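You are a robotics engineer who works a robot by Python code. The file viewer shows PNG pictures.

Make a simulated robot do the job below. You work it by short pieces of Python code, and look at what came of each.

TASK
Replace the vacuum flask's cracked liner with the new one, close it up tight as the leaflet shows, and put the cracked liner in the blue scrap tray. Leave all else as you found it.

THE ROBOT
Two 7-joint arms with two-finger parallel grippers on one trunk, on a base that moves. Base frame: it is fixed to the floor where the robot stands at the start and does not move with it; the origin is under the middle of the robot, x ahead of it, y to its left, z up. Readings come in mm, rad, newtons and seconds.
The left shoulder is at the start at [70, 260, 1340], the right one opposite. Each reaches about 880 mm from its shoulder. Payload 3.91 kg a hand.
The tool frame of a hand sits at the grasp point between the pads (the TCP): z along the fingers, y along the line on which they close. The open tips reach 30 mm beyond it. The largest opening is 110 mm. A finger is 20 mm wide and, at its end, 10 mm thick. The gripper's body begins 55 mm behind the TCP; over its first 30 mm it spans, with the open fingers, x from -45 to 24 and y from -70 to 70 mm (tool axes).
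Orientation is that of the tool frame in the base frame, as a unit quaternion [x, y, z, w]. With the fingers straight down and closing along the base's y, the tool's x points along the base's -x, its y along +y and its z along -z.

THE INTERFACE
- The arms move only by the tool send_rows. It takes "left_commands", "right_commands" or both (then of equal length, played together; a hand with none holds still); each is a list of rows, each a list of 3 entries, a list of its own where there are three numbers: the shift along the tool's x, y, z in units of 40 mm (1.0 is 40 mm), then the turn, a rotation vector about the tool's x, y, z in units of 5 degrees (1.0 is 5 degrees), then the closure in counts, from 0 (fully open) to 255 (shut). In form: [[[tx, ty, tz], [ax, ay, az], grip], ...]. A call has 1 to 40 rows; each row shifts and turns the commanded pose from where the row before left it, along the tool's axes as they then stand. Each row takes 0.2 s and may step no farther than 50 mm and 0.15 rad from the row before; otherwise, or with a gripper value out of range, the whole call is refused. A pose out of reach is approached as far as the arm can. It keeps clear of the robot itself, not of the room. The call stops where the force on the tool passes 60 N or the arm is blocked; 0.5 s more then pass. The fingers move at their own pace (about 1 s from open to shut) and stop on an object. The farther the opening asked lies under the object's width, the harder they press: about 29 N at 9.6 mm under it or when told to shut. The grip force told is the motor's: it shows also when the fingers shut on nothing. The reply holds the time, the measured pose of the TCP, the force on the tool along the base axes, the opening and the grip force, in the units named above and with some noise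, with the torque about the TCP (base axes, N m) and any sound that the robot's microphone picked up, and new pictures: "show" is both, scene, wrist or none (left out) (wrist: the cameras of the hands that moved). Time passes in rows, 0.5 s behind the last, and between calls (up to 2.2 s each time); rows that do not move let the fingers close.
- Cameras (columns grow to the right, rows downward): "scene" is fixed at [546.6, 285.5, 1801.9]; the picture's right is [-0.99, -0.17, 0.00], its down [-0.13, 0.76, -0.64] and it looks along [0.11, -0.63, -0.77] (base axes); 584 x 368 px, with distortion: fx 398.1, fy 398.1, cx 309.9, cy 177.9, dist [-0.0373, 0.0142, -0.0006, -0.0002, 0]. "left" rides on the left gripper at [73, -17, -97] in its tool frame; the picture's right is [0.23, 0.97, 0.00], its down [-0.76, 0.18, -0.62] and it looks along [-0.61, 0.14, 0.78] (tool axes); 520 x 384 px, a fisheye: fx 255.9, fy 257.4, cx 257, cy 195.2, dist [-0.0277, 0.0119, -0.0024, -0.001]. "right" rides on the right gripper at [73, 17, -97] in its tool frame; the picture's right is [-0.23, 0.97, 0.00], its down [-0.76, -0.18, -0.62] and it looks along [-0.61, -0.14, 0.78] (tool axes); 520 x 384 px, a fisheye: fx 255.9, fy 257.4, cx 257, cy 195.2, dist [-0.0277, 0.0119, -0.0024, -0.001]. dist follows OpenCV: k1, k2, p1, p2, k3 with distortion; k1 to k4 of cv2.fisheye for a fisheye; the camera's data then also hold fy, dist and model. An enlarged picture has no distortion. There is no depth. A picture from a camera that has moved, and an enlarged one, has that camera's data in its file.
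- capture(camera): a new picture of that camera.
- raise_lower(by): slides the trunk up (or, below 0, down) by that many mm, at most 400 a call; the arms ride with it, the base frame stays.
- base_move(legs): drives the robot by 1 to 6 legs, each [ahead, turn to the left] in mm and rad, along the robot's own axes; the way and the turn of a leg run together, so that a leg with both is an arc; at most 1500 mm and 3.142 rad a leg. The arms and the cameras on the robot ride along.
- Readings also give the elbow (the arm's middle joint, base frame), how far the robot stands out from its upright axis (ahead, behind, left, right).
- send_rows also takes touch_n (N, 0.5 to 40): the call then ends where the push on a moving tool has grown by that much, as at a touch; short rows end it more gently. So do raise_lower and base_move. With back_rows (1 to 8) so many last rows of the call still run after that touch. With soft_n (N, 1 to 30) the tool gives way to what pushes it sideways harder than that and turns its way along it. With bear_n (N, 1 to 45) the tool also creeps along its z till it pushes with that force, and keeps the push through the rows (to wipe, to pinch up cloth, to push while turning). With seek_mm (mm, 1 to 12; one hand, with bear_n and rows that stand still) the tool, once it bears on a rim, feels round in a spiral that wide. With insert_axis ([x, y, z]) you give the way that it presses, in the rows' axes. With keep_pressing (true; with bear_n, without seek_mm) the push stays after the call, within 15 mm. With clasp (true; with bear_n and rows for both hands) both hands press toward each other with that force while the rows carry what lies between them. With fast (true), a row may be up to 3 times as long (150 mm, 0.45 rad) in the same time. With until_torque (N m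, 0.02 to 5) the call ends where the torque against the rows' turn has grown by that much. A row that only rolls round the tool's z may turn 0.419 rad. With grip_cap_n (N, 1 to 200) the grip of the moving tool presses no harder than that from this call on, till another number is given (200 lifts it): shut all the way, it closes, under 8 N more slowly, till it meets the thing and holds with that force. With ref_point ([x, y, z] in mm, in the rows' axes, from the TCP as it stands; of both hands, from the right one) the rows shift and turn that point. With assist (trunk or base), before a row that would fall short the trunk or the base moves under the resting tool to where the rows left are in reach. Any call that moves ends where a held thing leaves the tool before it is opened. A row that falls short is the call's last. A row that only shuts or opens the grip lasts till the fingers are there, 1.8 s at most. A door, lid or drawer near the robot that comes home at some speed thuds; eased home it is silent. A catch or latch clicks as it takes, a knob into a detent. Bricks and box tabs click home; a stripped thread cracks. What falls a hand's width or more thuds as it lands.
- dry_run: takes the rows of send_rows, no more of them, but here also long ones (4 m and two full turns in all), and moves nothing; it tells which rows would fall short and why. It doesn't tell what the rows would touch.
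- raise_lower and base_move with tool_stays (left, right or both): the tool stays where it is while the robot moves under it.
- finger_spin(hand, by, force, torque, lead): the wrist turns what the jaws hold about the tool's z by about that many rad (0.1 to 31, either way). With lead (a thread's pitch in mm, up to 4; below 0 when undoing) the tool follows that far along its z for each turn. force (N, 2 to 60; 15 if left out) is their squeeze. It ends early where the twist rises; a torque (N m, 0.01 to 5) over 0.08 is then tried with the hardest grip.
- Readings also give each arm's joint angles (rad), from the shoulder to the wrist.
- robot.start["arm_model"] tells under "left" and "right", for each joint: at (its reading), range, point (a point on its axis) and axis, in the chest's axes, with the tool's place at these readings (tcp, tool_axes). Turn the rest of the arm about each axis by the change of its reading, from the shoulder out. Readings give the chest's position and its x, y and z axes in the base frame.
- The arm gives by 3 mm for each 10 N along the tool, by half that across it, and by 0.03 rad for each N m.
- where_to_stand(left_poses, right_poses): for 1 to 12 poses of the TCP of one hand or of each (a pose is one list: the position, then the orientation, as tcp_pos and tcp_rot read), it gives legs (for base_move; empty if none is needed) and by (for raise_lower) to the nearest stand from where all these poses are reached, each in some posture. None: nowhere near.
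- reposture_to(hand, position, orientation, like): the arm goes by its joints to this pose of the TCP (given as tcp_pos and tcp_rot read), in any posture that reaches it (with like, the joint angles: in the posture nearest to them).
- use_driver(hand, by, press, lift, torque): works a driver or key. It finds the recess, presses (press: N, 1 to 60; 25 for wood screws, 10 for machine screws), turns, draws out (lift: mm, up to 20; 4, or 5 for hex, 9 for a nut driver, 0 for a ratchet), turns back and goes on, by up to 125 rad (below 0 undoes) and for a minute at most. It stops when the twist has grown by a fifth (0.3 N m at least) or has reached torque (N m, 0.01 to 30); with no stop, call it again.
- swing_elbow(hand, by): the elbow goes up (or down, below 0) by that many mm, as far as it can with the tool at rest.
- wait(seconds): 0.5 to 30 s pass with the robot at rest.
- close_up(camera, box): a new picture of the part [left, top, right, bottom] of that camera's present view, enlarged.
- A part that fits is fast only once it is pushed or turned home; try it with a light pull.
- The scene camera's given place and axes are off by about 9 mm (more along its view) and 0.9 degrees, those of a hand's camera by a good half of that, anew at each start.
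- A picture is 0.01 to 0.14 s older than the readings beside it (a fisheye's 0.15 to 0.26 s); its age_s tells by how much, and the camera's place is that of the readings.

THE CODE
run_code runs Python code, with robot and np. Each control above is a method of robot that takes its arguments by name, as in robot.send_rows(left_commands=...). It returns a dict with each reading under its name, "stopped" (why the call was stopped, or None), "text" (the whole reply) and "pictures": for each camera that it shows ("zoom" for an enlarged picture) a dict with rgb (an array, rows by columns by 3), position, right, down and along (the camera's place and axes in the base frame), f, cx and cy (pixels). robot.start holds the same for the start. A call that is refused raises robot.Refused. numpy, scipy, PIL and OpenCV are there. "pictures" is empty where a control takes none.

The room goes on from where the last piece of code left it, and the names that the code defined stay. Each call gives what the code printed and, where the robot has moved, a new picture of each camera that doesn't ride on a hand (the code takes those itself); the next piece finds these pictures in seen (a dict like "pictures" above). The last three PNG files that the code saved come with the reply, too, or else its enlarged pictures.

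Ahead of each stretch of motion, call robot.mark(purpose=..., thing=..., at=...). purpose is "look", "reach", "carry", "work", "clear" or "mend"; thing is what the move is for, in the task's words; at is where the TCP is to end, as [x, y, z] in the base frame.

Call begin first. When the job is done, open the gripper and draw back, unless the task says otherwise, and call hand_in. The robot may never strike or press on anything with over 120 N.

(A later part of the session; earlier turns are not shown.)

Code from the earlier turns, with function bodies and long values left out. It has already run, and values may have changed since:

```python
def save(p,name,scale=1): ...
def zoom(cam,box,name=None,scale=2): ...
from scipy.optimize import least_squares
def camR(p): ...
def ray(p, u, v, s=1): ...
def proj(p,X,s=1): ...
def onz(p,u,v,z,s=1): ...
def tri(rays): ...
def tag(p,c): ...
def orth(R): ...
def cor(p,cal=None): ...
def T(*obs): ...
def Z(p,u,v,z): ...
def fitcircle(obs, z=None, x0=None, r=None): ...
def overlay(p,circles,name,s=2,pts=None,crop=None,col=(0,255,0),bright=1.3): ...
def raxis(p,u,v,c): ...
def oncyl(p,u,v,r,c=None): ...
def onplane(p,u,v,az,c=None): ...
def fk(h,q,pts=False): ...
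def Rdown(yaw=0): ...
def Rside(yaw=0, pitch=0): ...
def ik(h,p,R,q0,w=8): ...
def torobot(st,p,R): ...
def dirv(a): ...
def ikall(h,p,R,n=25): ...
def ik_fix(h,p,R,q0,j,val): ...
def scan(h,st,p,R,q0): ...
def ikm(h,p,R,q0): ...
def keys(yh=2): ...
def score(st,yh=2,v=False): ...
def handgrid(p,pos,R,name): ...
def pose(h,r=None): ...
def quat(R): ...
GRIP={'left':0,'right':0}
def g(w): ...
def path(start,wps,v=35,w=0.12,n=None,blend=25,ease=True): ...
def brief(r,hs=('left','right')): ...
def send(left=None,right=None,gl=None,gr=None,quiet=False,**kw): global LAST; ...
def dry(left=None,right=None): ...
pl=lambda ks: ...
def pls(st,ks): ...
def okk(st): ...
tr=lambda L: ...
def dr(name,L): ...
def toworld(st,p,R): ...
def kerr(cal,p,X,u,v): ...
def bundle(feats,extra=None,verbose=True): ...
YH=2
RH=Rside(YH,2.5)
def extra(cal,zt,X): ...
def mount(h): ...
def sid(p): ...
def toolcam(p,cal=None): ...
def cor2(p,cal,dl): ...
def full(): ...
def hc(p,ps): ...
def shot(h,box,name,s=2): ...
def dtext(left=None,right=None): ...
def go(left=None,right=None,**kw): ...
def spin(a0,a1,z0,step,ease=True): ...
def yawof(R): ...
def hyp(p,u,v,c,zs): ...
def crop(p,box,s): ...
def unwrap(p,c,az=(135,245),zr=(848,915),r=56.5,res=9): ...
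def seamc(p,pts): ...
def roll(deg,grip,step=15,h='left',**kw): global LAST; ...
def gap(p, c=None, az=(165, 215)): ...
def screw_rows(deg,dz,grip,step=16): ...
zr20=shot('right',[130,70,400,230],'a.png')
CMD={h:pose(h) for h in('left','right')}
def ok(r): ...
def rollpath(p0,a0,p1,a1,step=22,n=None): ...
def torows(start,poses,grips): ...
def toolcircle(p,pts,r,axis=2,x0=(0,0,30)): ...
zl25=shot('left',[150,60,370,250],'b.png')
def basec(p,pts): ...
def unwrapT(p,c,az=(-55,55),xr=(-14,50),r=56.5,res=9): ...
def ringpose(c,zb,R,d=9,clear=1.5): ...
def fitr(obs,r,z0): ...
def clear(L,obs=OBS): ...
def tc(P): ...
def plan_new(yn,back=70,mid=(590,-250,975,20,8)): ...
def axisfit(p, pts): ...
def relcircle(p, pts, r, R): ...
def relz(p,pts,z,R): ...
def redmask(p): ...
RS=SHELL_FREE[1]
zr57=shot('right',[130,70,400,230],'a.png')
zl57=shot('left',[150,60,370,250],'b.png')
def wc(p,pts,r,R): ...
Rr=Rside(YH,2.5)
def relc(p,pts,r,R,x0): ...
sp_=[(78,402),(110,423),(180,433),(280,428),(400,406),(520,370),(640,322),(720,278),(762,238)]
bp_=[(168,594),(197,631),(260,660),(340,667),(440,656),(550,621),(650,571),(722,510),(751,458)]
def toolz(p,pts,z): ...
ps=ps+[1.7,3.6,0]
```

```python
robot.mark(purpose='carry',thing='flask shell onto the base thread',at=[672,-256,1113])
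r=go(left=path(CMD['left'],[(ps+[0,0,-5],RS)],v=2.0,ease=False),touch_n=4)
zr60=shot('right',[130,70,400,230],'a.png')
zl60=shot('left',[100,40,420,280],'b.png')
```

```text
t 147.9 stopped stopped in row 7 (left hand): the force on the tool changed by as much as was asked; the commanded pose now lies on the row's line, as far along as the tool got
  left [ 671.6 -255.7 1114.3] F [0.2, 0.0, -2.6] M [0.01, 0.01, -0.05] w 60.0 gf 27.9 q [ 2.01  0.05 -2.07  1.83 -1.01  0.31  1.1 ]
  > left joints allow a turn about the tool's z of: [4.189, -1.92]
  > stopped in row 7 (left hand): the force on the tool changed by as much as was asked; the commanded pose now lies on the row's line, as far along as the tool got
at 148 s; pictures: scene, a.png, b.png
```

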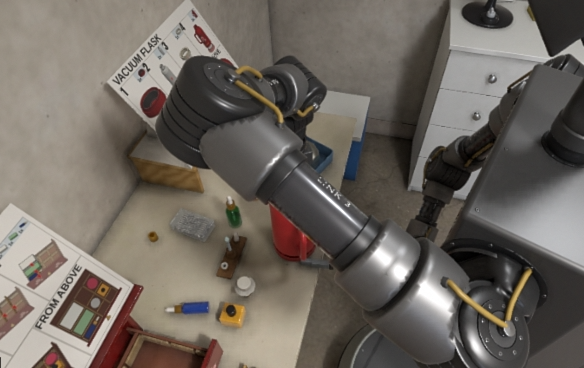

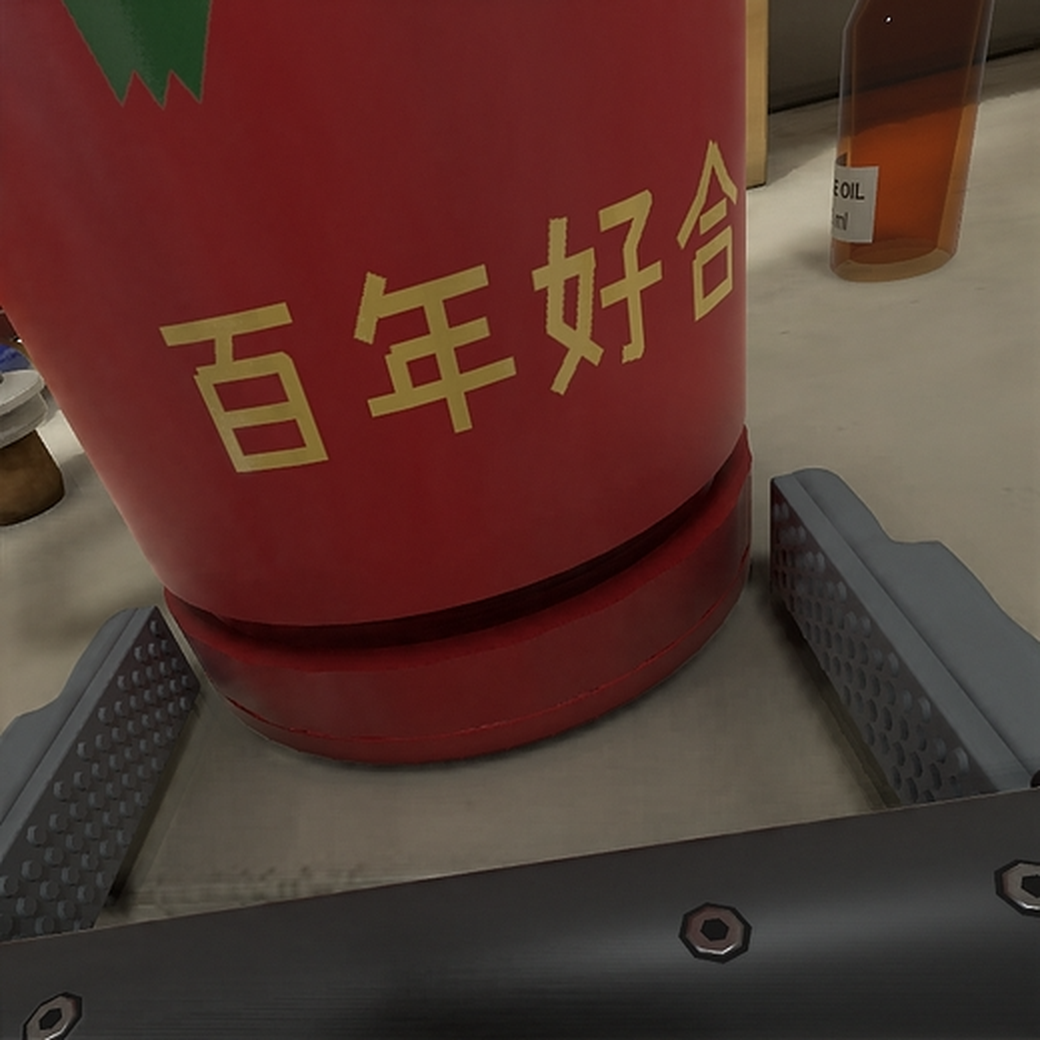

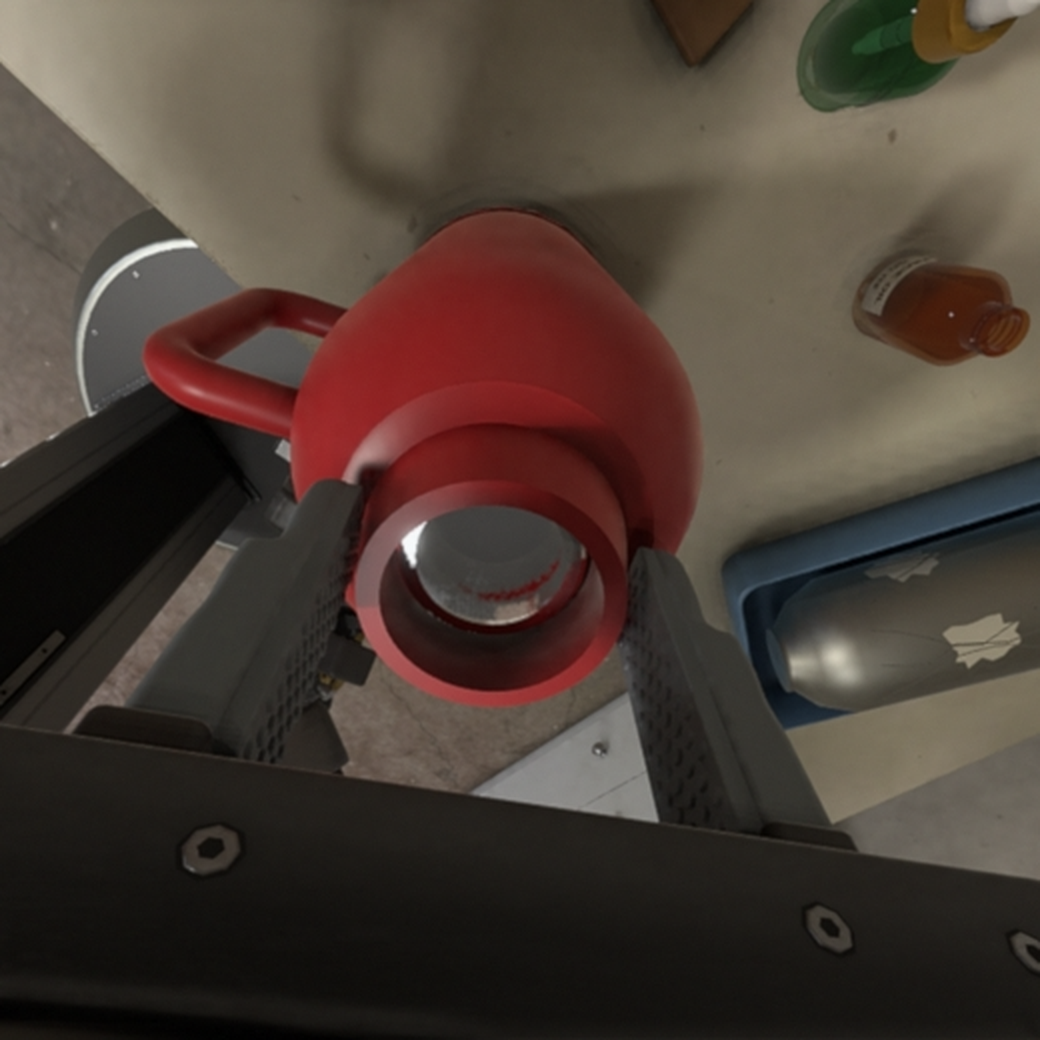

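```python
robot.mark(purpose='work',thing='screw the flask shell onto its base',at=[672,-256,1110])
rows=[[[0,0,0],[0,0,0],255]]*2+screw_rows(-226,-2.5,255,step=16)
print(robot.dry_run(left_commands=rows)['text'][:300])
r=robot.send_rows(left_commands=rows,bear_n=9,until_torque=0.5); LAST=r; CMD['left']=pose('left'); brief(r); print('yaw',yawof(pose('left')[1]))
zr61=shot('right',[130,70,400,230],'a.png')
zl61=shot('left',[100,40,420,280],'b.png')
```

```text
every row is in reach
t 152.0 stopped None
  left [ 670.5 -255.6 1112. ] F [0.7, 0.6, 7.3] M [0.02, -0.02, 0.06] w 60.0 gf 28.1 q [ 2.2  -0.1  -2.4   1.87 -0.57  0.38 -2.71]
  right [ 616.4 -260.2  864.3] F [0.8, 0.1, -0.4] M [-0.01, 0.01, -0.02] w 109.7 gf 0.0 q [ 0.41  0.2  -1.9   1.38  1.27 -0.26 -2.58]
  > left joints allow a turn about the tool's z of: [0.349, -5.934]
yaw -18.1896815620098
at 152 s; pictures: scene, a.png, b.png
```

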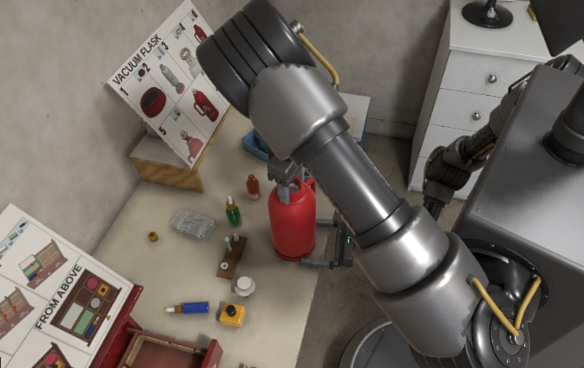

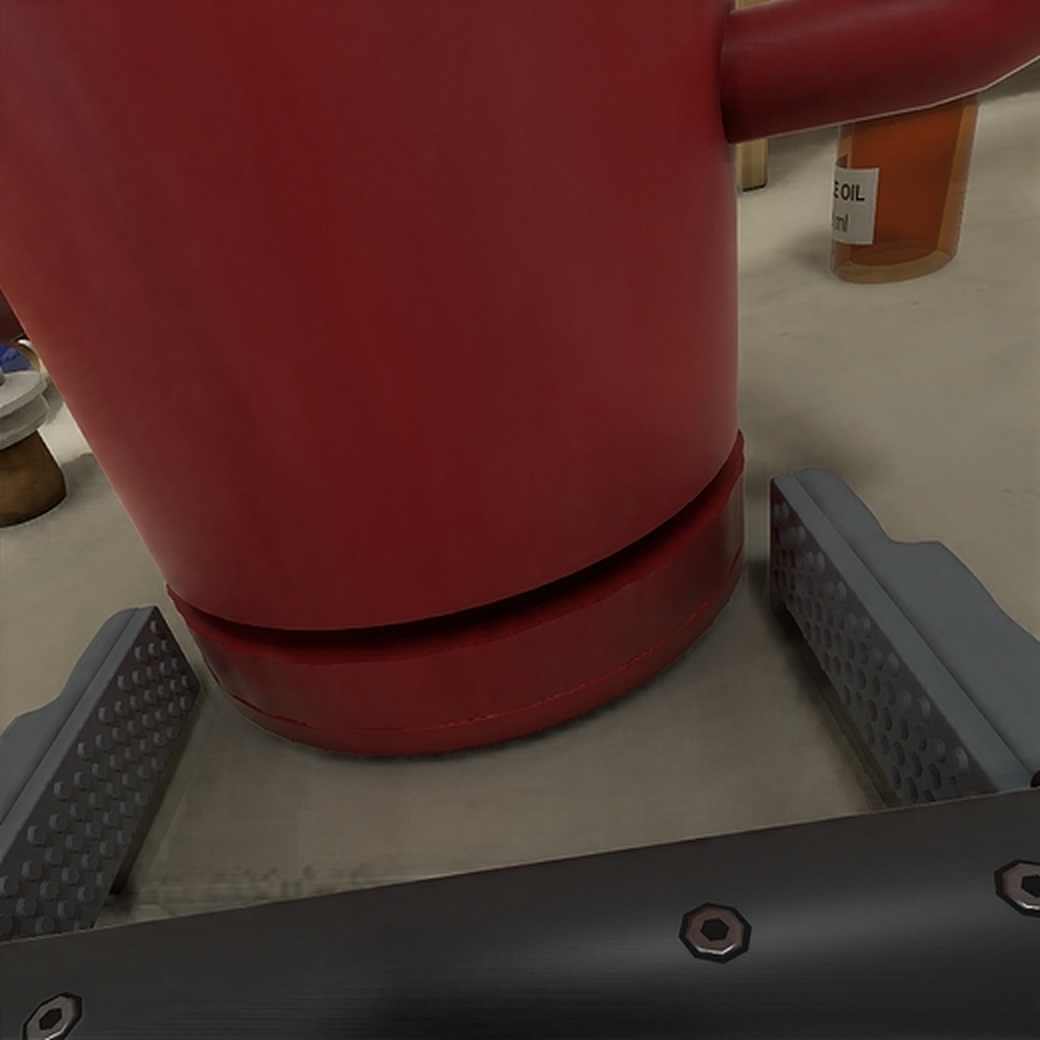

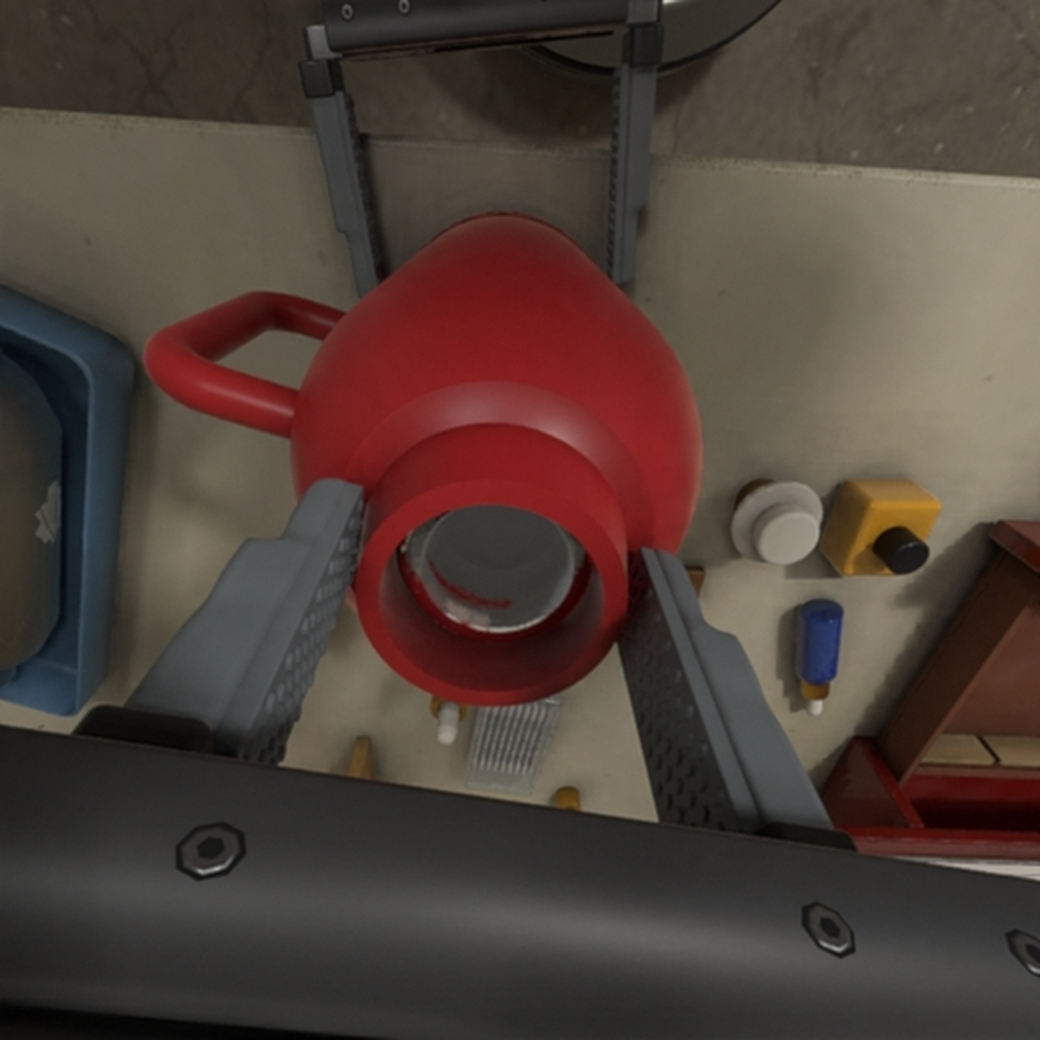

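```python
R0=pose('left')[1]
d=R0.T@np.array([1.2,-0.4,3.0])
rows=[[list(d/40),[0,0,0],g(76)],[[0,0,0],[0,0,0],g(76)]]+screw_rows(322,-1.0,g(76),step=22)+[[[0,0,0],[0,0,0],255]]
print(len(rows),robot.dry_run(left_commands=rows)['text'][:300])
robot.mark(purpose='work',thing='screw the flask shell onto its base (new grip on the neck)',at=[673,-256,1111])
r=robot.send_rows(left_commands=rows); LAST=r; CMD['left']=pose('left'); brief(r); print('yaw',yawof(pose('left')[1])); ok(r)
zr62=shot('right',[130,70,400,230],'a.png')
zl62=shot('left',[100,40,420,280],'b.png')
```

```text
19 every row is in reach
t 156.9 stopped None
  left [ 672.8 -255.9 1110.8] F [1.0, -0.5, 1.9] M [-0.01, -0.06, 0.0] w 60.1 gf 29.2 q [ 1.89  0.1  -1.9   1.81 -1.21  0.23  2.73]
  right [ 617.  -260.2  863.9] F [0.9, 0.2, 0.5] M [0.01, 0.02, 0.0] w 109.7 gf 0.1 q [ 0.41  0.2  -1.9   1.39  1.27 -0.26 -2.58]
  > left joints allow a turn about the tool's z of: [5.934, -0.349]
yaw -56.05044211914441
at 157 s; pictures: scene, a.png, b.png
```

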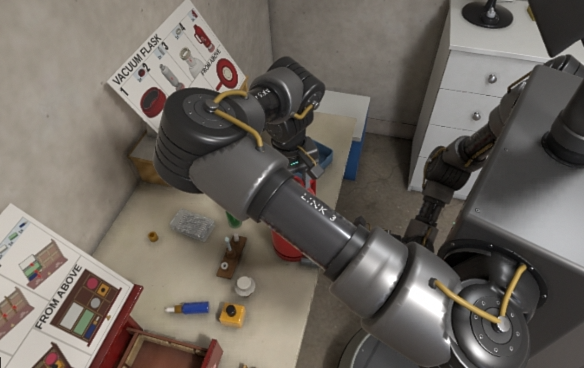

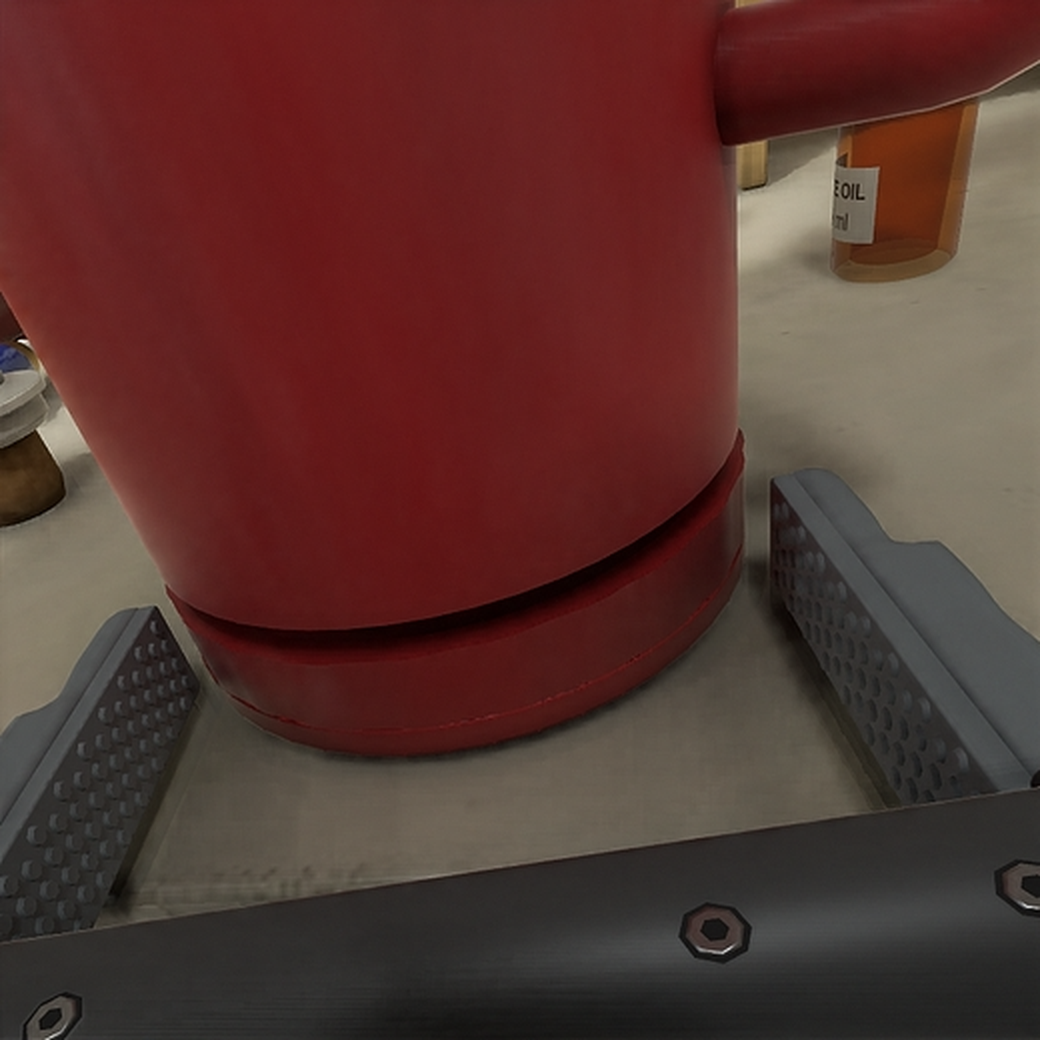

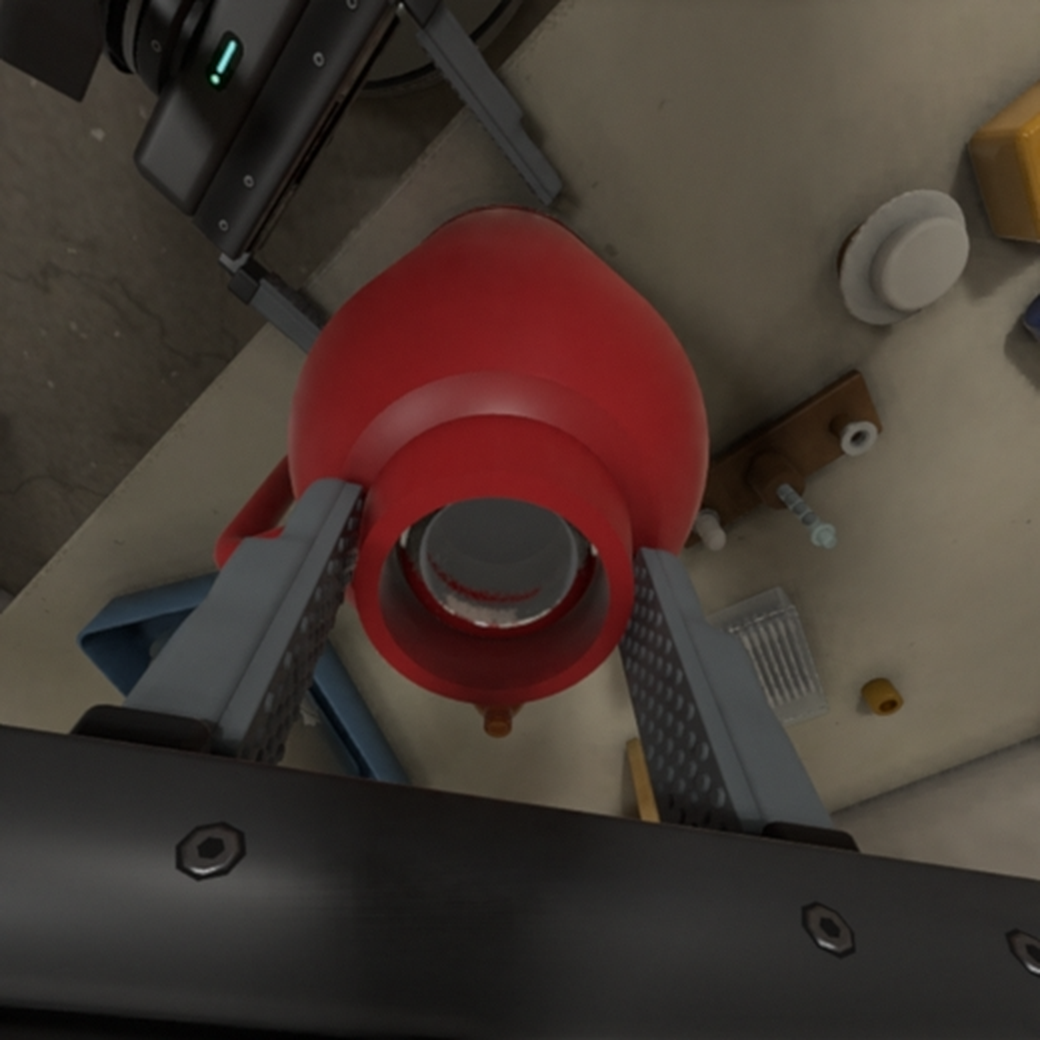

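```python
GRIP['left']=255
robot.mark(purpose='work',thing='screw the flask shell onto its base',at=[673,-256,1107])
rows=[[[0,0,0],[0,0,0],255]]+screw_rows(-322,-3.6,255,step=18)
print(robot.dry_run(left_commands=rows)['text'][:300])
r=robot.send_rows(left_commands=rows,bear_n=9,until_torque=0.5); LAST=r; CMD['left']=pose('left'); brief(r); print('yaw',yawof(pose('left')[1]))
zr63=shot('right',[130,70,400,230],'a.png')
zl63=shot('left',[100,40,420,280],'b.png')
```

```text
every row is in reach
t 161.5 stopped None
  left [ 670.4 -257.1 1106.7] F [-1.4, -1.3, 7.8] M [0.03, 0.04, 0.08] w 60.2 gf 28.5 q [ 2.16 -0.07 -2.35  1.86 -0.64  0.37 -2.74]
  right [ 615.9 -260.4  863. ] F [0.4, 0.0, 1.7] M [0.03, 0.04, 0.01] w 109.7 gf 0.1 q [ 0.41  0.2  -1.9   1.39  1.27 -0.26 -2.58]
  > left joints allow a turn about the tool's z of: [0.349, -5.934]
yaw -18.189627858387418
at 161 s; pictures: scene, a.png, b.png
```

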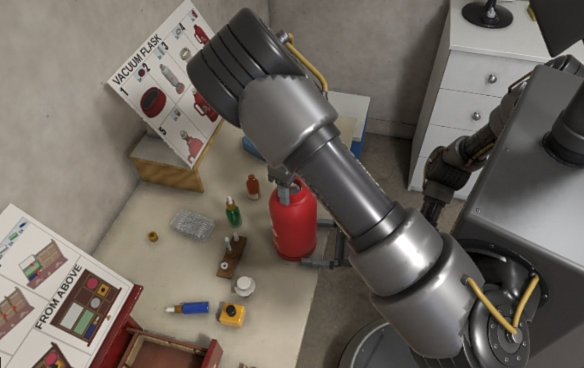

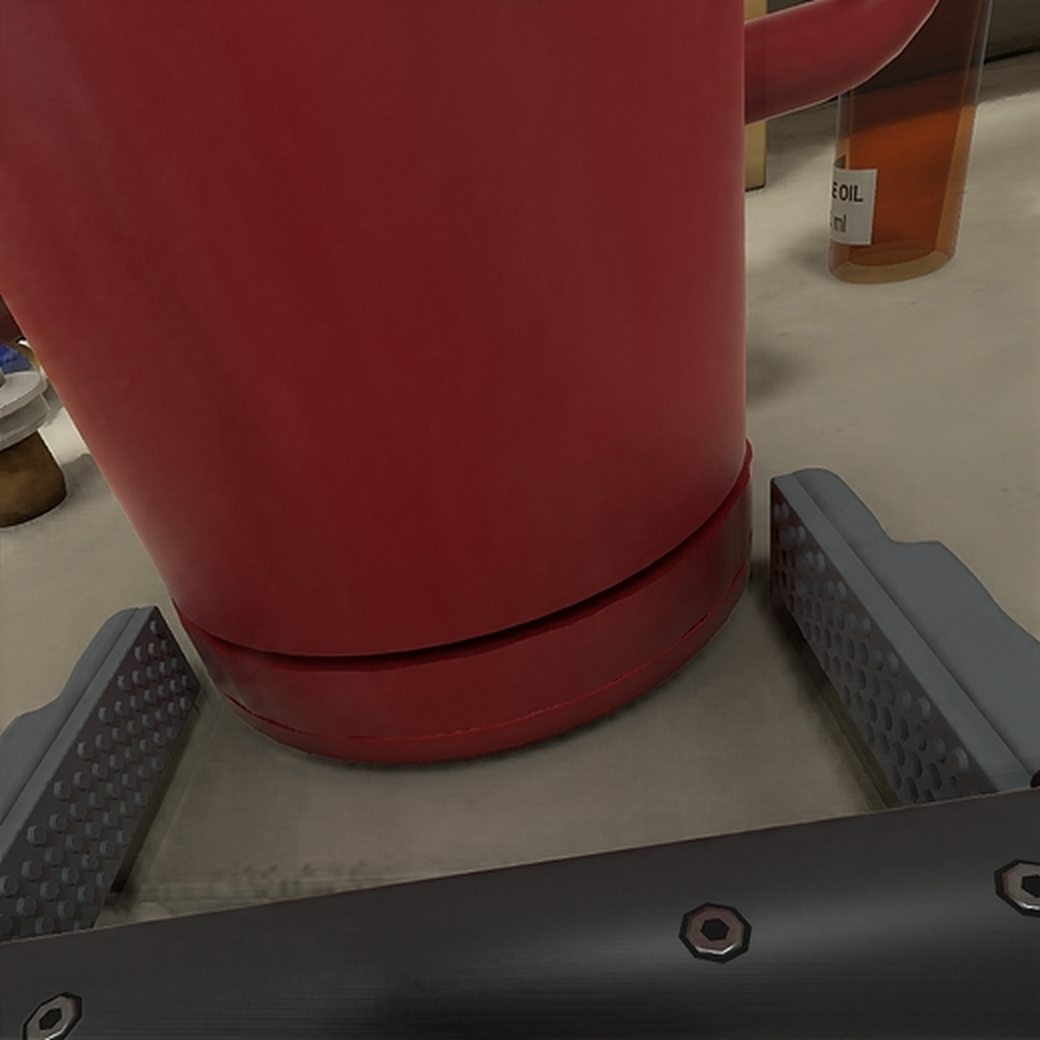

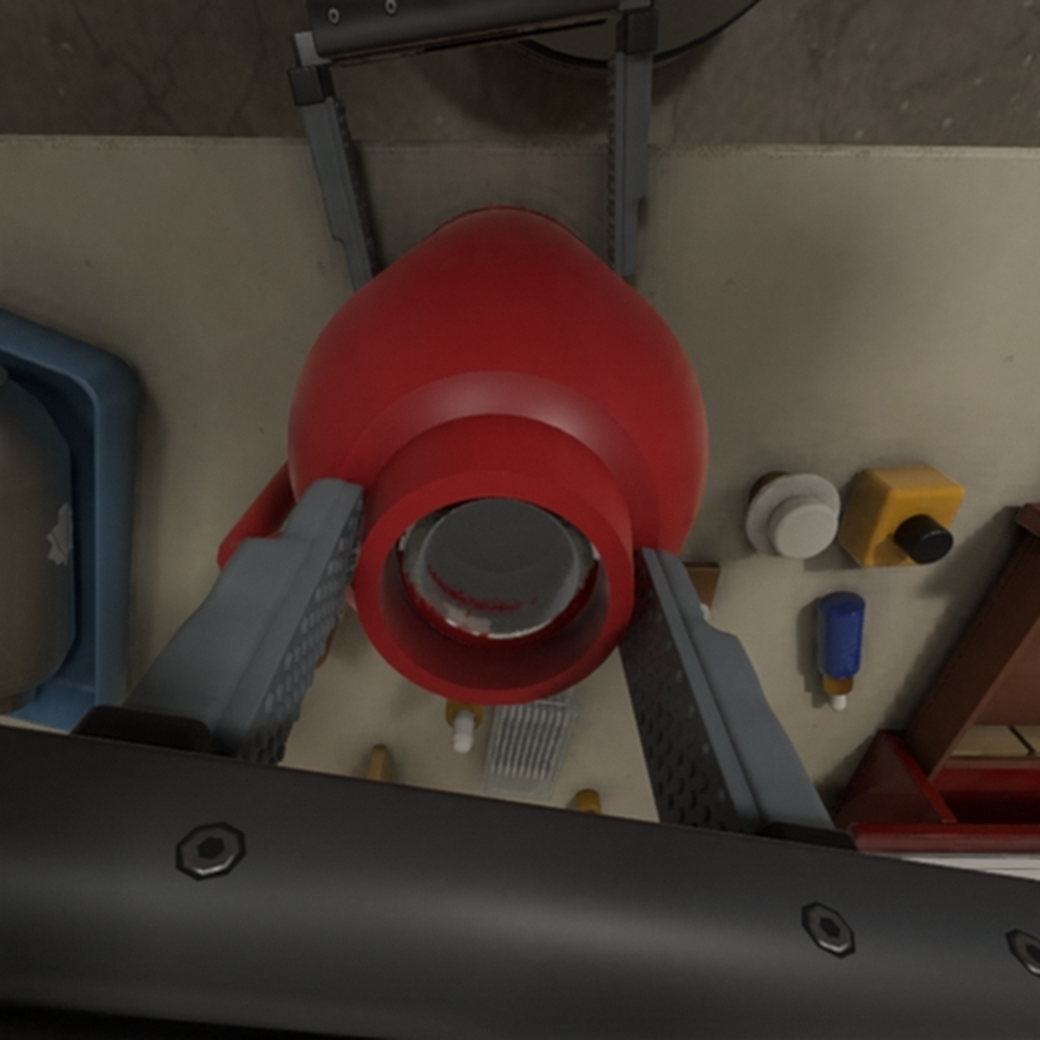

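```python
print(basec(zr63,[(228,720),(300,753),(400,765),(500,753),(600,718),(700,650)]))
R0=pose('left')[1]
d=R0.T@np.array([-0.9,0.2,4.0])
# commanded z now ~1104.5 -> 1108.5 after the first row; end at 1073
rowsL=[[list(d/40),[0,0,0],g(80)],[[0,0,0],[0,0,11/-5],g(95)]]
rowsL+=[[[0,0,0],[0,0,-21.8/5],0]]*11          # yaw -18+11+240=233
for dz,da in [(8,12),(13,7),(10,3),(4.5,0)]:
    rowsL+=[[[0,0,dz/40],[0,0,-da/5],0]]
pR=CMD['right'][0]+np.array([6.3,1.0,-1.5])
PR=[CMD['right']]*9+path(CMD['right'],[(pR,RH)],n=len(rowsL)-9)
rowsR=torows(CMD['right'],PR,[0]*len(PR))
print(len(rowsL),len(rowsR),robot.dry_run(left_commands=rowsL,right_commands=rowsR)['text'][:300])
robot.mark(purpose='reach',thing='flask shoulder (left) and base (right) for tightening',at=[672,-256,1073])
r=robot.send_rows(left_commands=rowsL,right_commands=rowsR); LAST=r; GRIP['left']=0; CMD['left']=pose('left'); CMD['right']=(pR,RH); brief(r); print('yaw',yawof(pose('left')[1]))
zr64=shot('right',[130,70,400,230],'a.png')
zl64=shot('left',[60,20,460,320],'b.png')
```

```text
(array([-9.99, -1.38, 53.02]), 0.6)
17 17 every row is in reach
Traceback (most recent call last):
  File "code112", line 14, in <module>
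    r=robot.send_rows(left_commands=rowsL,right_commands=rowsR); LAST=r; GRIP['left']=0; CMD['left']=pose('left'); CMD['right']=(pR,RH); brief(r); print('yaw',yawof(pose('left')[1]))
Refused: row 14 steps farther than a row can; nothing moved
at 161 s; pictures: scene
```

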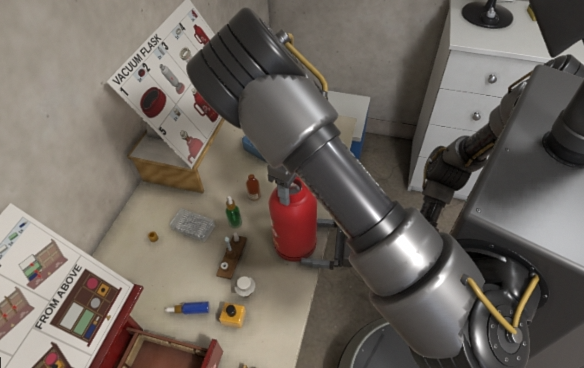

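```python
rowsL=[[list(d/40),[0,0,0],g(80)],[[0,0,0],[0,0,11/-5],g(95)]]
rowsL+=[[[0,0,0],[0,0,-22/5],0]]*11          # yaw -18+11+242=235
for dz,da in [(7,8.3),(13,7),(11,3.5),(4.5,1)]:
    rowsL+=[[[0,0,dz/40],[0,0,-da/5],0]]
pR=CMD['right'][0]+np.array([5.2,1.2,-1.5])
PR=[CMD['right']]*9+path(CMD['right'],[(pR,RH)],n=len(rowsL)-9)
rowsR=torows(CMD['right'],PR,[0]*len(PR))
print(len(rowsL),len(rowsR),robot.dry_run(left_commands=rowsL,right_commands=rowsR)['text'][:300])
robot.mark(purpose='reach',thing='flask shoulder (left) and base (right) for tightening',at=[672,-256,1073])
r=robot.send_rows(left_commands=rowsL,right_commands=rowsR); LAST=r; GRIP['left']=0; CMD['left']=pose('left'); CMD['right']=(pR,RH); brief(r); print('yaw',yawof(pose('left')[1]))
zr64=shot('right',[130,70,400,230],'a.png')
zl64=shot('left',[60,20,460,320],'b.png')
```

```text
17 17 every row is in reach
t 165.3 stopped None
  left [ 671.8 -256.1 1072.7] F [0.0, 0.3, 2.6] M [-0.01, -0.02, 0.05] w 110.1 gf 0.1 q [ 1.79  0.09 -1.91  1.78 -1.22  0.15  1.84]
  right [ 622.3 -259.1  861.8] F [0.5, -0.9, -1.6] M [0.0, 0.02, -0.04] w 109.9 gf 0.4 q [ 0.38  0.19 -1.83  1.36  1.22 -0.22 -2.58]
  > left joints allow a turn about the tool's z of: [5.061, -1.222]
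  > right joints allow a turn about the tool's z of: [6.283, -0.524]
yaw -105.68725168775781
at 165 s; pictures: scene, a.png, b.png
```

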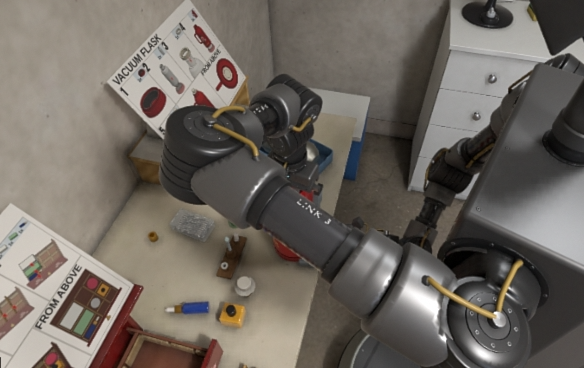

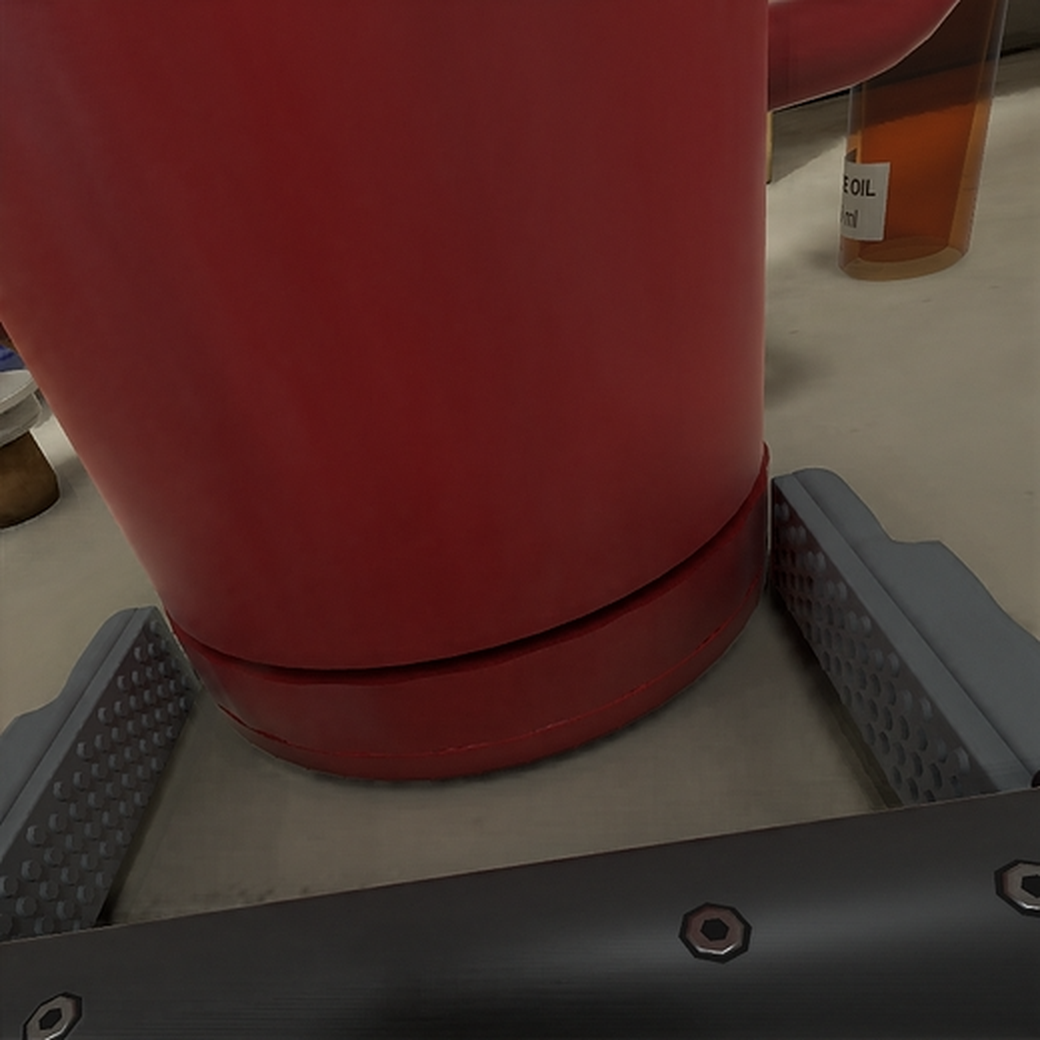

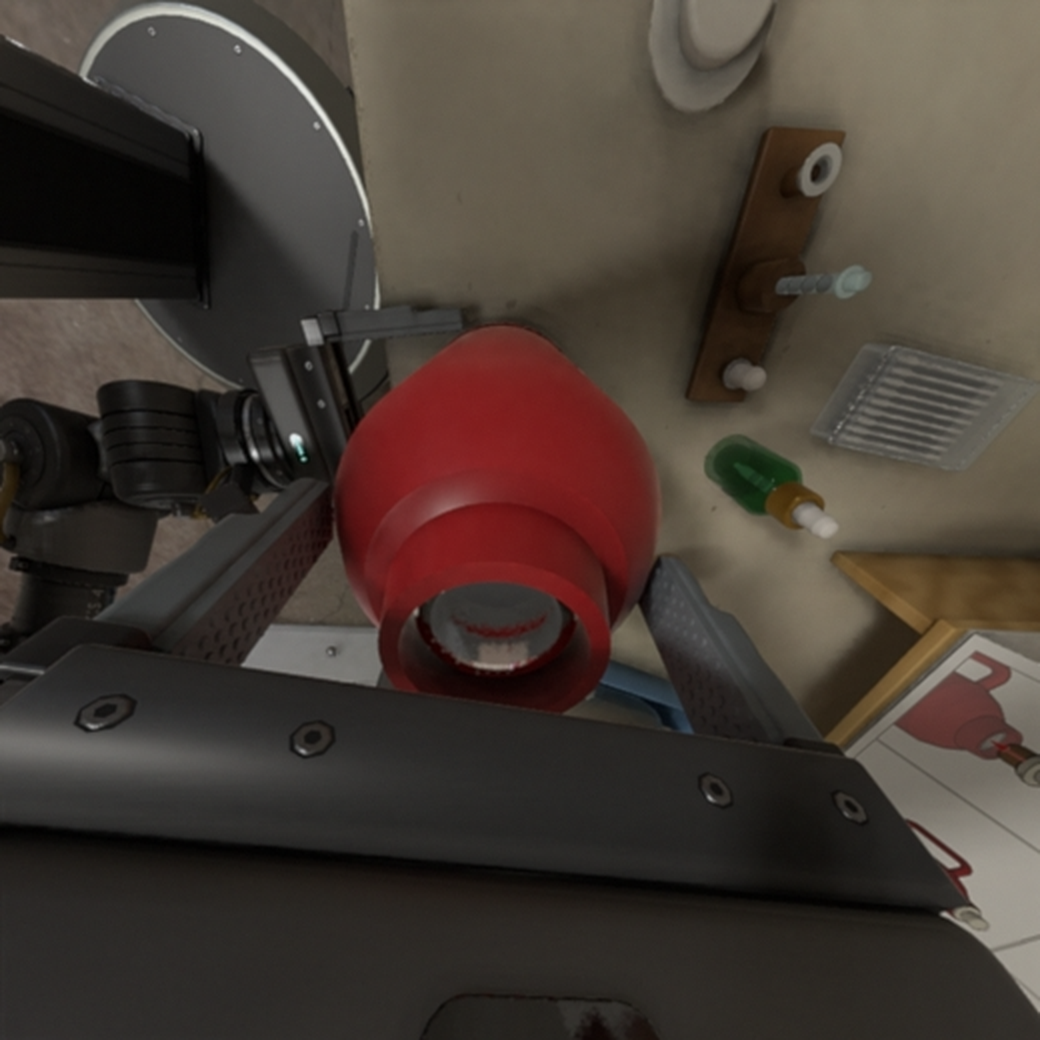

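```python
robot.mark(purpose='work',thing='screw the flask shell home',at=[672,-256,1070])
r=robot.send_rows(left_commands=[[[0,0,0],[0,0,0],255]]*4,bear_n=26); LAST=r; GRIP['left']=255; CMD['left']=pose('left'); brief(r); ok(r)
w=r['left_grip_width']
if 90<w<110 and r['left_force'][2]>15:
    rows=screw_rows(-130,-1.4,255,step=16)[:-1]+[[[0,0,0.09/40],[0,0,8/5],255]]*11
    r=robot.send_rows(left_commands=rows,bear_n=26,until_torque=0.45); LAST=r; CMD['left']=pose('left'); brief(r); print('yaw',yawof(pose('left')[1]))
zr65=shot('right',[130,70,400,230],'a.png')
zl65=shot('left',[60,20,460,320],'b.png')
```

```text
t 167.0 stopped None
  left [ 671.5 -255.5 1072.4] F [1.7, 2.4, 24.8] M [0.04, 0.04, 0.02] w 109.4 gf 27.1 q [ 1.79  0.09 -1.91  1.78 -1.22  0.14  1.84]
  right [ 621.7 -258.7  862.7] F [0.7, -2.7, -0.1] M [0.02, -0.03, -0.06] w 110.0 gf 0.6 q [ 0.38  0.19 -1.83  1.36  1.22 -0.22 -2.58]
  > left joints allow a turn about the tool's z of: [5.061, -1.222]
t 171.9 stopped stopped in row 19 (left hand): the torque grew by the amount asked; the commanded pose is now the measured one
  left [ 670.1 -258.4 1071.6] F [-1.1, 0.5, 5.5] M [0.0, 0.04, -0.09] w 108.3 gf 24.0 q [ 1.97  0.   -2.19  1.81 -0.88  0.26 -1.46]
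  right [ 622.  -257.3  862.3] F [-0.4, 0.3, 0.3] M [0.02, 0.02, 0.04] w 109.9 gf 0.1 q [ 0.39  0.19 -1.83  1.37  1.22 -0.22 -2.59]
  > left joints allow a turn about the tool's z of: [1.571, -4.538]
  > stopped in row 19 (left hand): the torque grew by the amount asked; the commanded pose is now the measured one
yaw 60.000886693541986
at 172 s; pictures: scene, a.png, b.png
```

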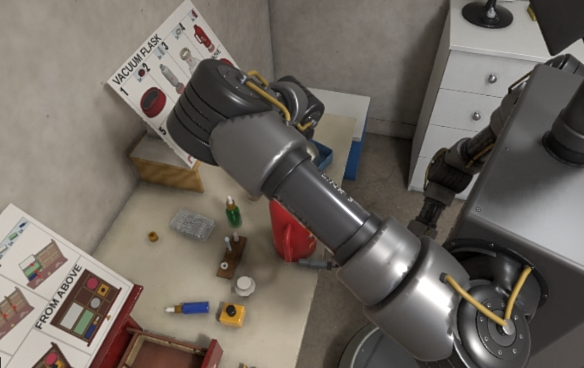

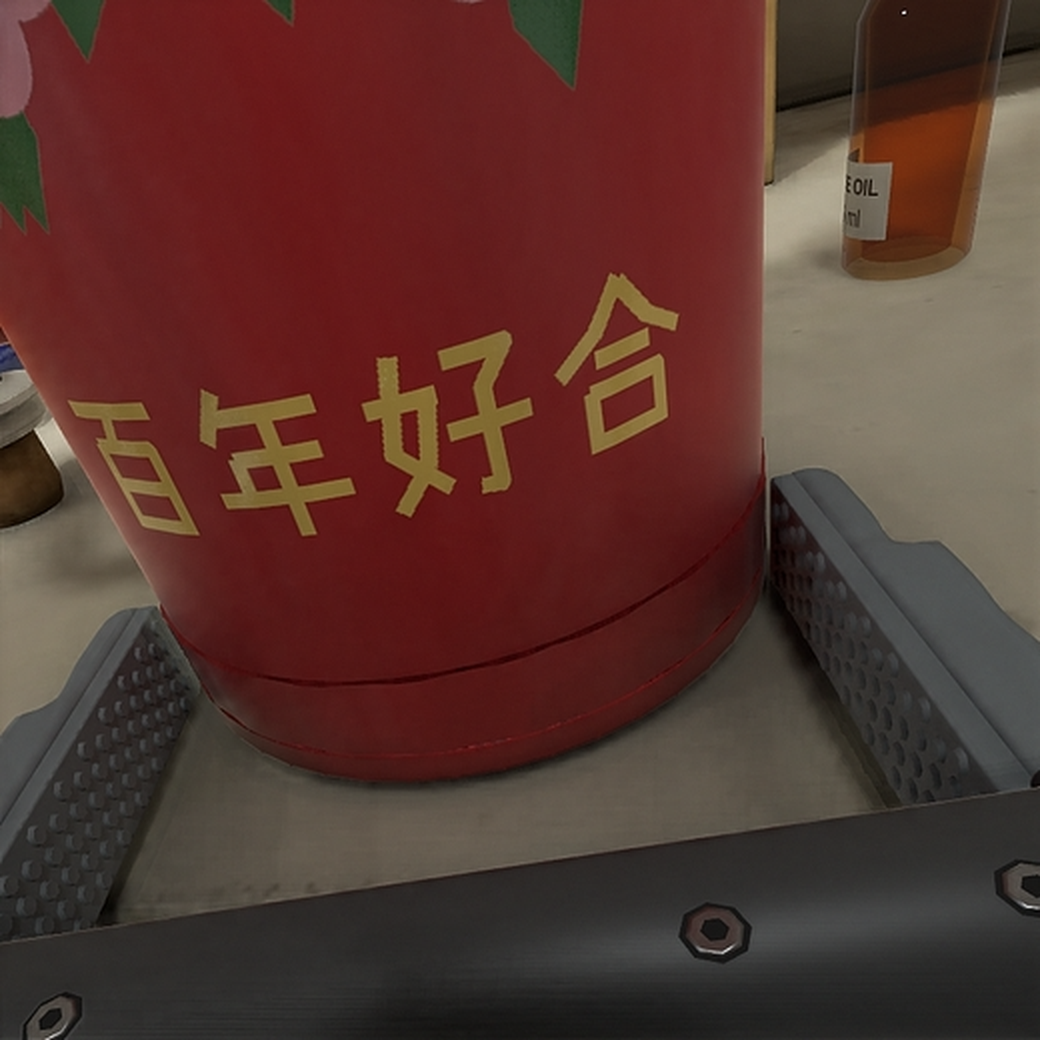

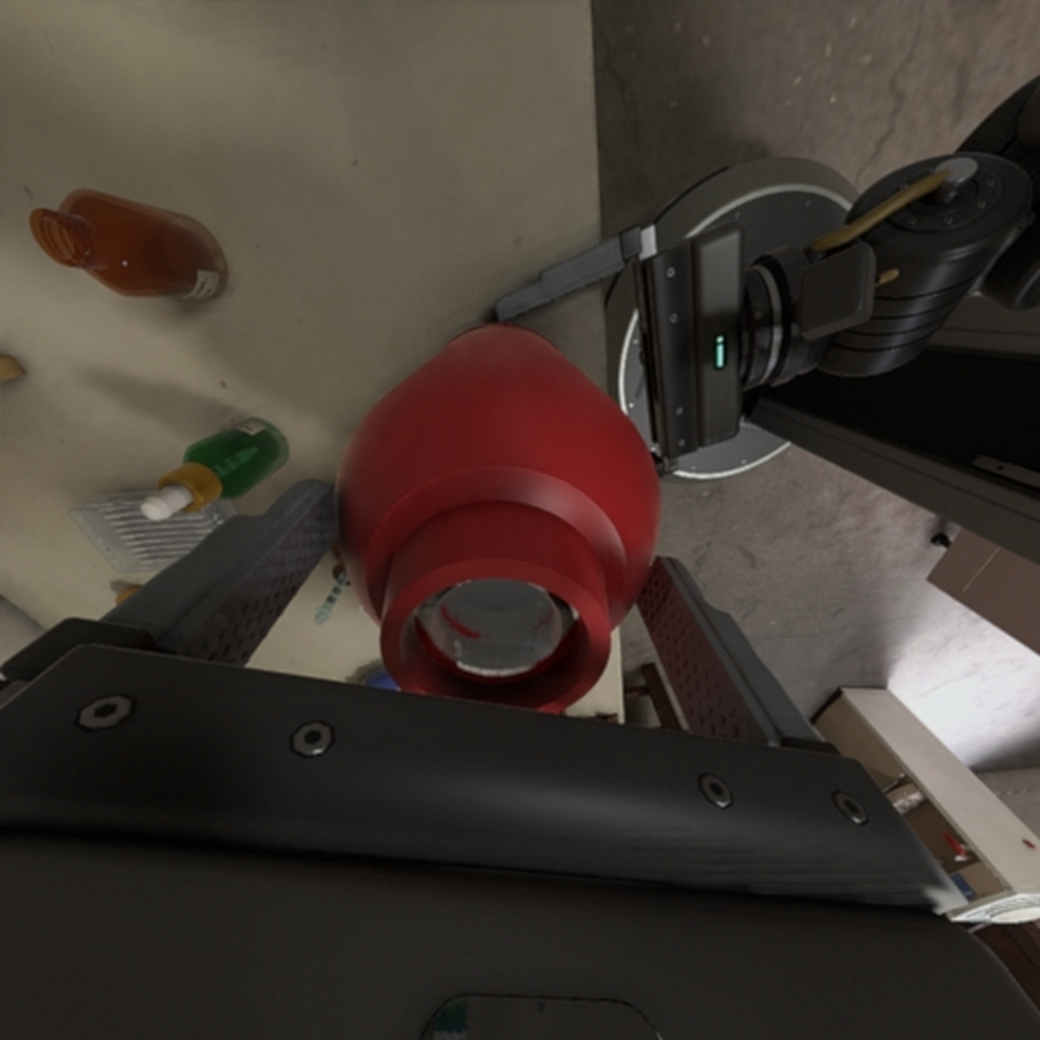

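```python
robot.mark(purpose='work',thing='tighten the flask shell on its base',at=[671,-257,1071])
r=robot.send_rows(left_commands=[[[0,0,0],[0,0,0],255]]*3,bear_n=28,keep_pressing=True); LAST=r; brief(r); ok(r)
assert r['left_force'][2]>18
r=robot.send_rows(right_commands=[[[0,0,0],[0,0,0],255]]*2,grip_cap_n=200); LAST=r; GRIP['right']=255; brief(r); ok(r)
zr66=shot('right',[130,70,400,230],'a.png')
y0=yawof(pose('left')[1])
if 100<r['right_grip_width']<110 and r['left_force'][2]>15:
    r=robot.send_rows(left_commands=[[[0,0,0],[0,0,2.5/5],255]]*14,bear_n=28,until_torque=1.3,keep_pressing=True); LAST=r; brief(r); print('yaw',y0,yawof(pose('left')[1]))
    zr67=shot('right',[130,70,400,230],'b.png')
    if r['left_force'][2]<15:
        r=robot.send_rows(right_commands=[[[0,0,0],[0,0,0],0]]); LAST=r; GRIP['right']=0; brief(r)
CMD['left']=pose('left')
zl67=shot('left',[60,20,460,320],'c.png')
```

```text
t 172.6 stopped None
  left [ 669.9 -258.5 1071.5] F [-0.3, 1.4, 27.1] M [0.17, 0.1, -0.05] w 108.0 gf 28.6 q [ 1.97  0.   -2.19  1.81 -0.88  0.26 -1.46]
  right [ 621.8 -256.1  863.2] F [0.2, 0.4, -0.2] M [-0.05, -0.01, -0.01] w 109.9 gf 0.1 q [ 0.39  0.19 -1.83  1.36  1.22 -0.22 -2.58]
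  > left joints allow a turn about the tool's z of: [1.571, -4.538]
t 173.8 stopped None
  left [ 670.3 -258.  1073.1] F [4.0, 3.3, 29.5] M [0.26, 0.12, -0.07] w 108.2 gf 29.1 q [ 1.97 -0.   -2.19  1.8  -0.89  0.26 -1.46]
  right [ 618.  -258.   862.5] F [-5.6, -2.0, -0.5] M [-0.05, 0.04, -0.02] w 102.8 gf 28.9 q [ 0.38  0.19 -1.83  1.37  1.22 -0.22 -2.59]
  > right joints allow a turn about the tool's z of: [6.283, -0.524]
t 176.7 stopped stopped in row 8 (left hand): the torque grew by the amount asked; the commanded pose is now the measured one
  left [ 675.  -260.5 1074.9] F [3.7, -2.1, 8.3] M [-0.1, -0.12, 0.07] w 104.0 gf 28.7 q [ 1.99 -0.01 -2.21  1.8  -0.86  0.27 -1.68]
  right [ 615.9 -258.5  862.2] F [-3.6, -1.3, 2.1] M [0.01, -0.03, 0.12] w 95.9 gf 8.1 q [ 0.37  0.19 -1.83  1.37  1.24 -0.23 -2.61]
  > left joints allow a turn about the tool's z of: [1.396, -4.712]
  > stopped in row 8 (left hand): the torque grew by the amount asked; the commanded pose is now the measured one
yaw 60.25714364290275 47.28496120933631
t 178.1 stopped None
  left [ 676.4 -260.5 1076.4] F [4.9, 0.7, 13.5] M [-0.06, -0.23, 0.05] w 103.4 gf 27.4 q [ 1.99 -0.01 -2.21  1.8  -0.86  0.26 -1.69]
  right [ 616.3 -258.2  862.2] F [0.4, 0.4, 0.2] M [0.0, -0.01, -0.04] w 109.7 gf 0.1 q [ 0.36  0.18 -1.82  1.37  1.24 -0.22 -2.61]
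  > right joints allow a turn about the tool's z of: [6.283, -0.524]
at 178 s; pictures: scene, a.png, b.png, c.png
```

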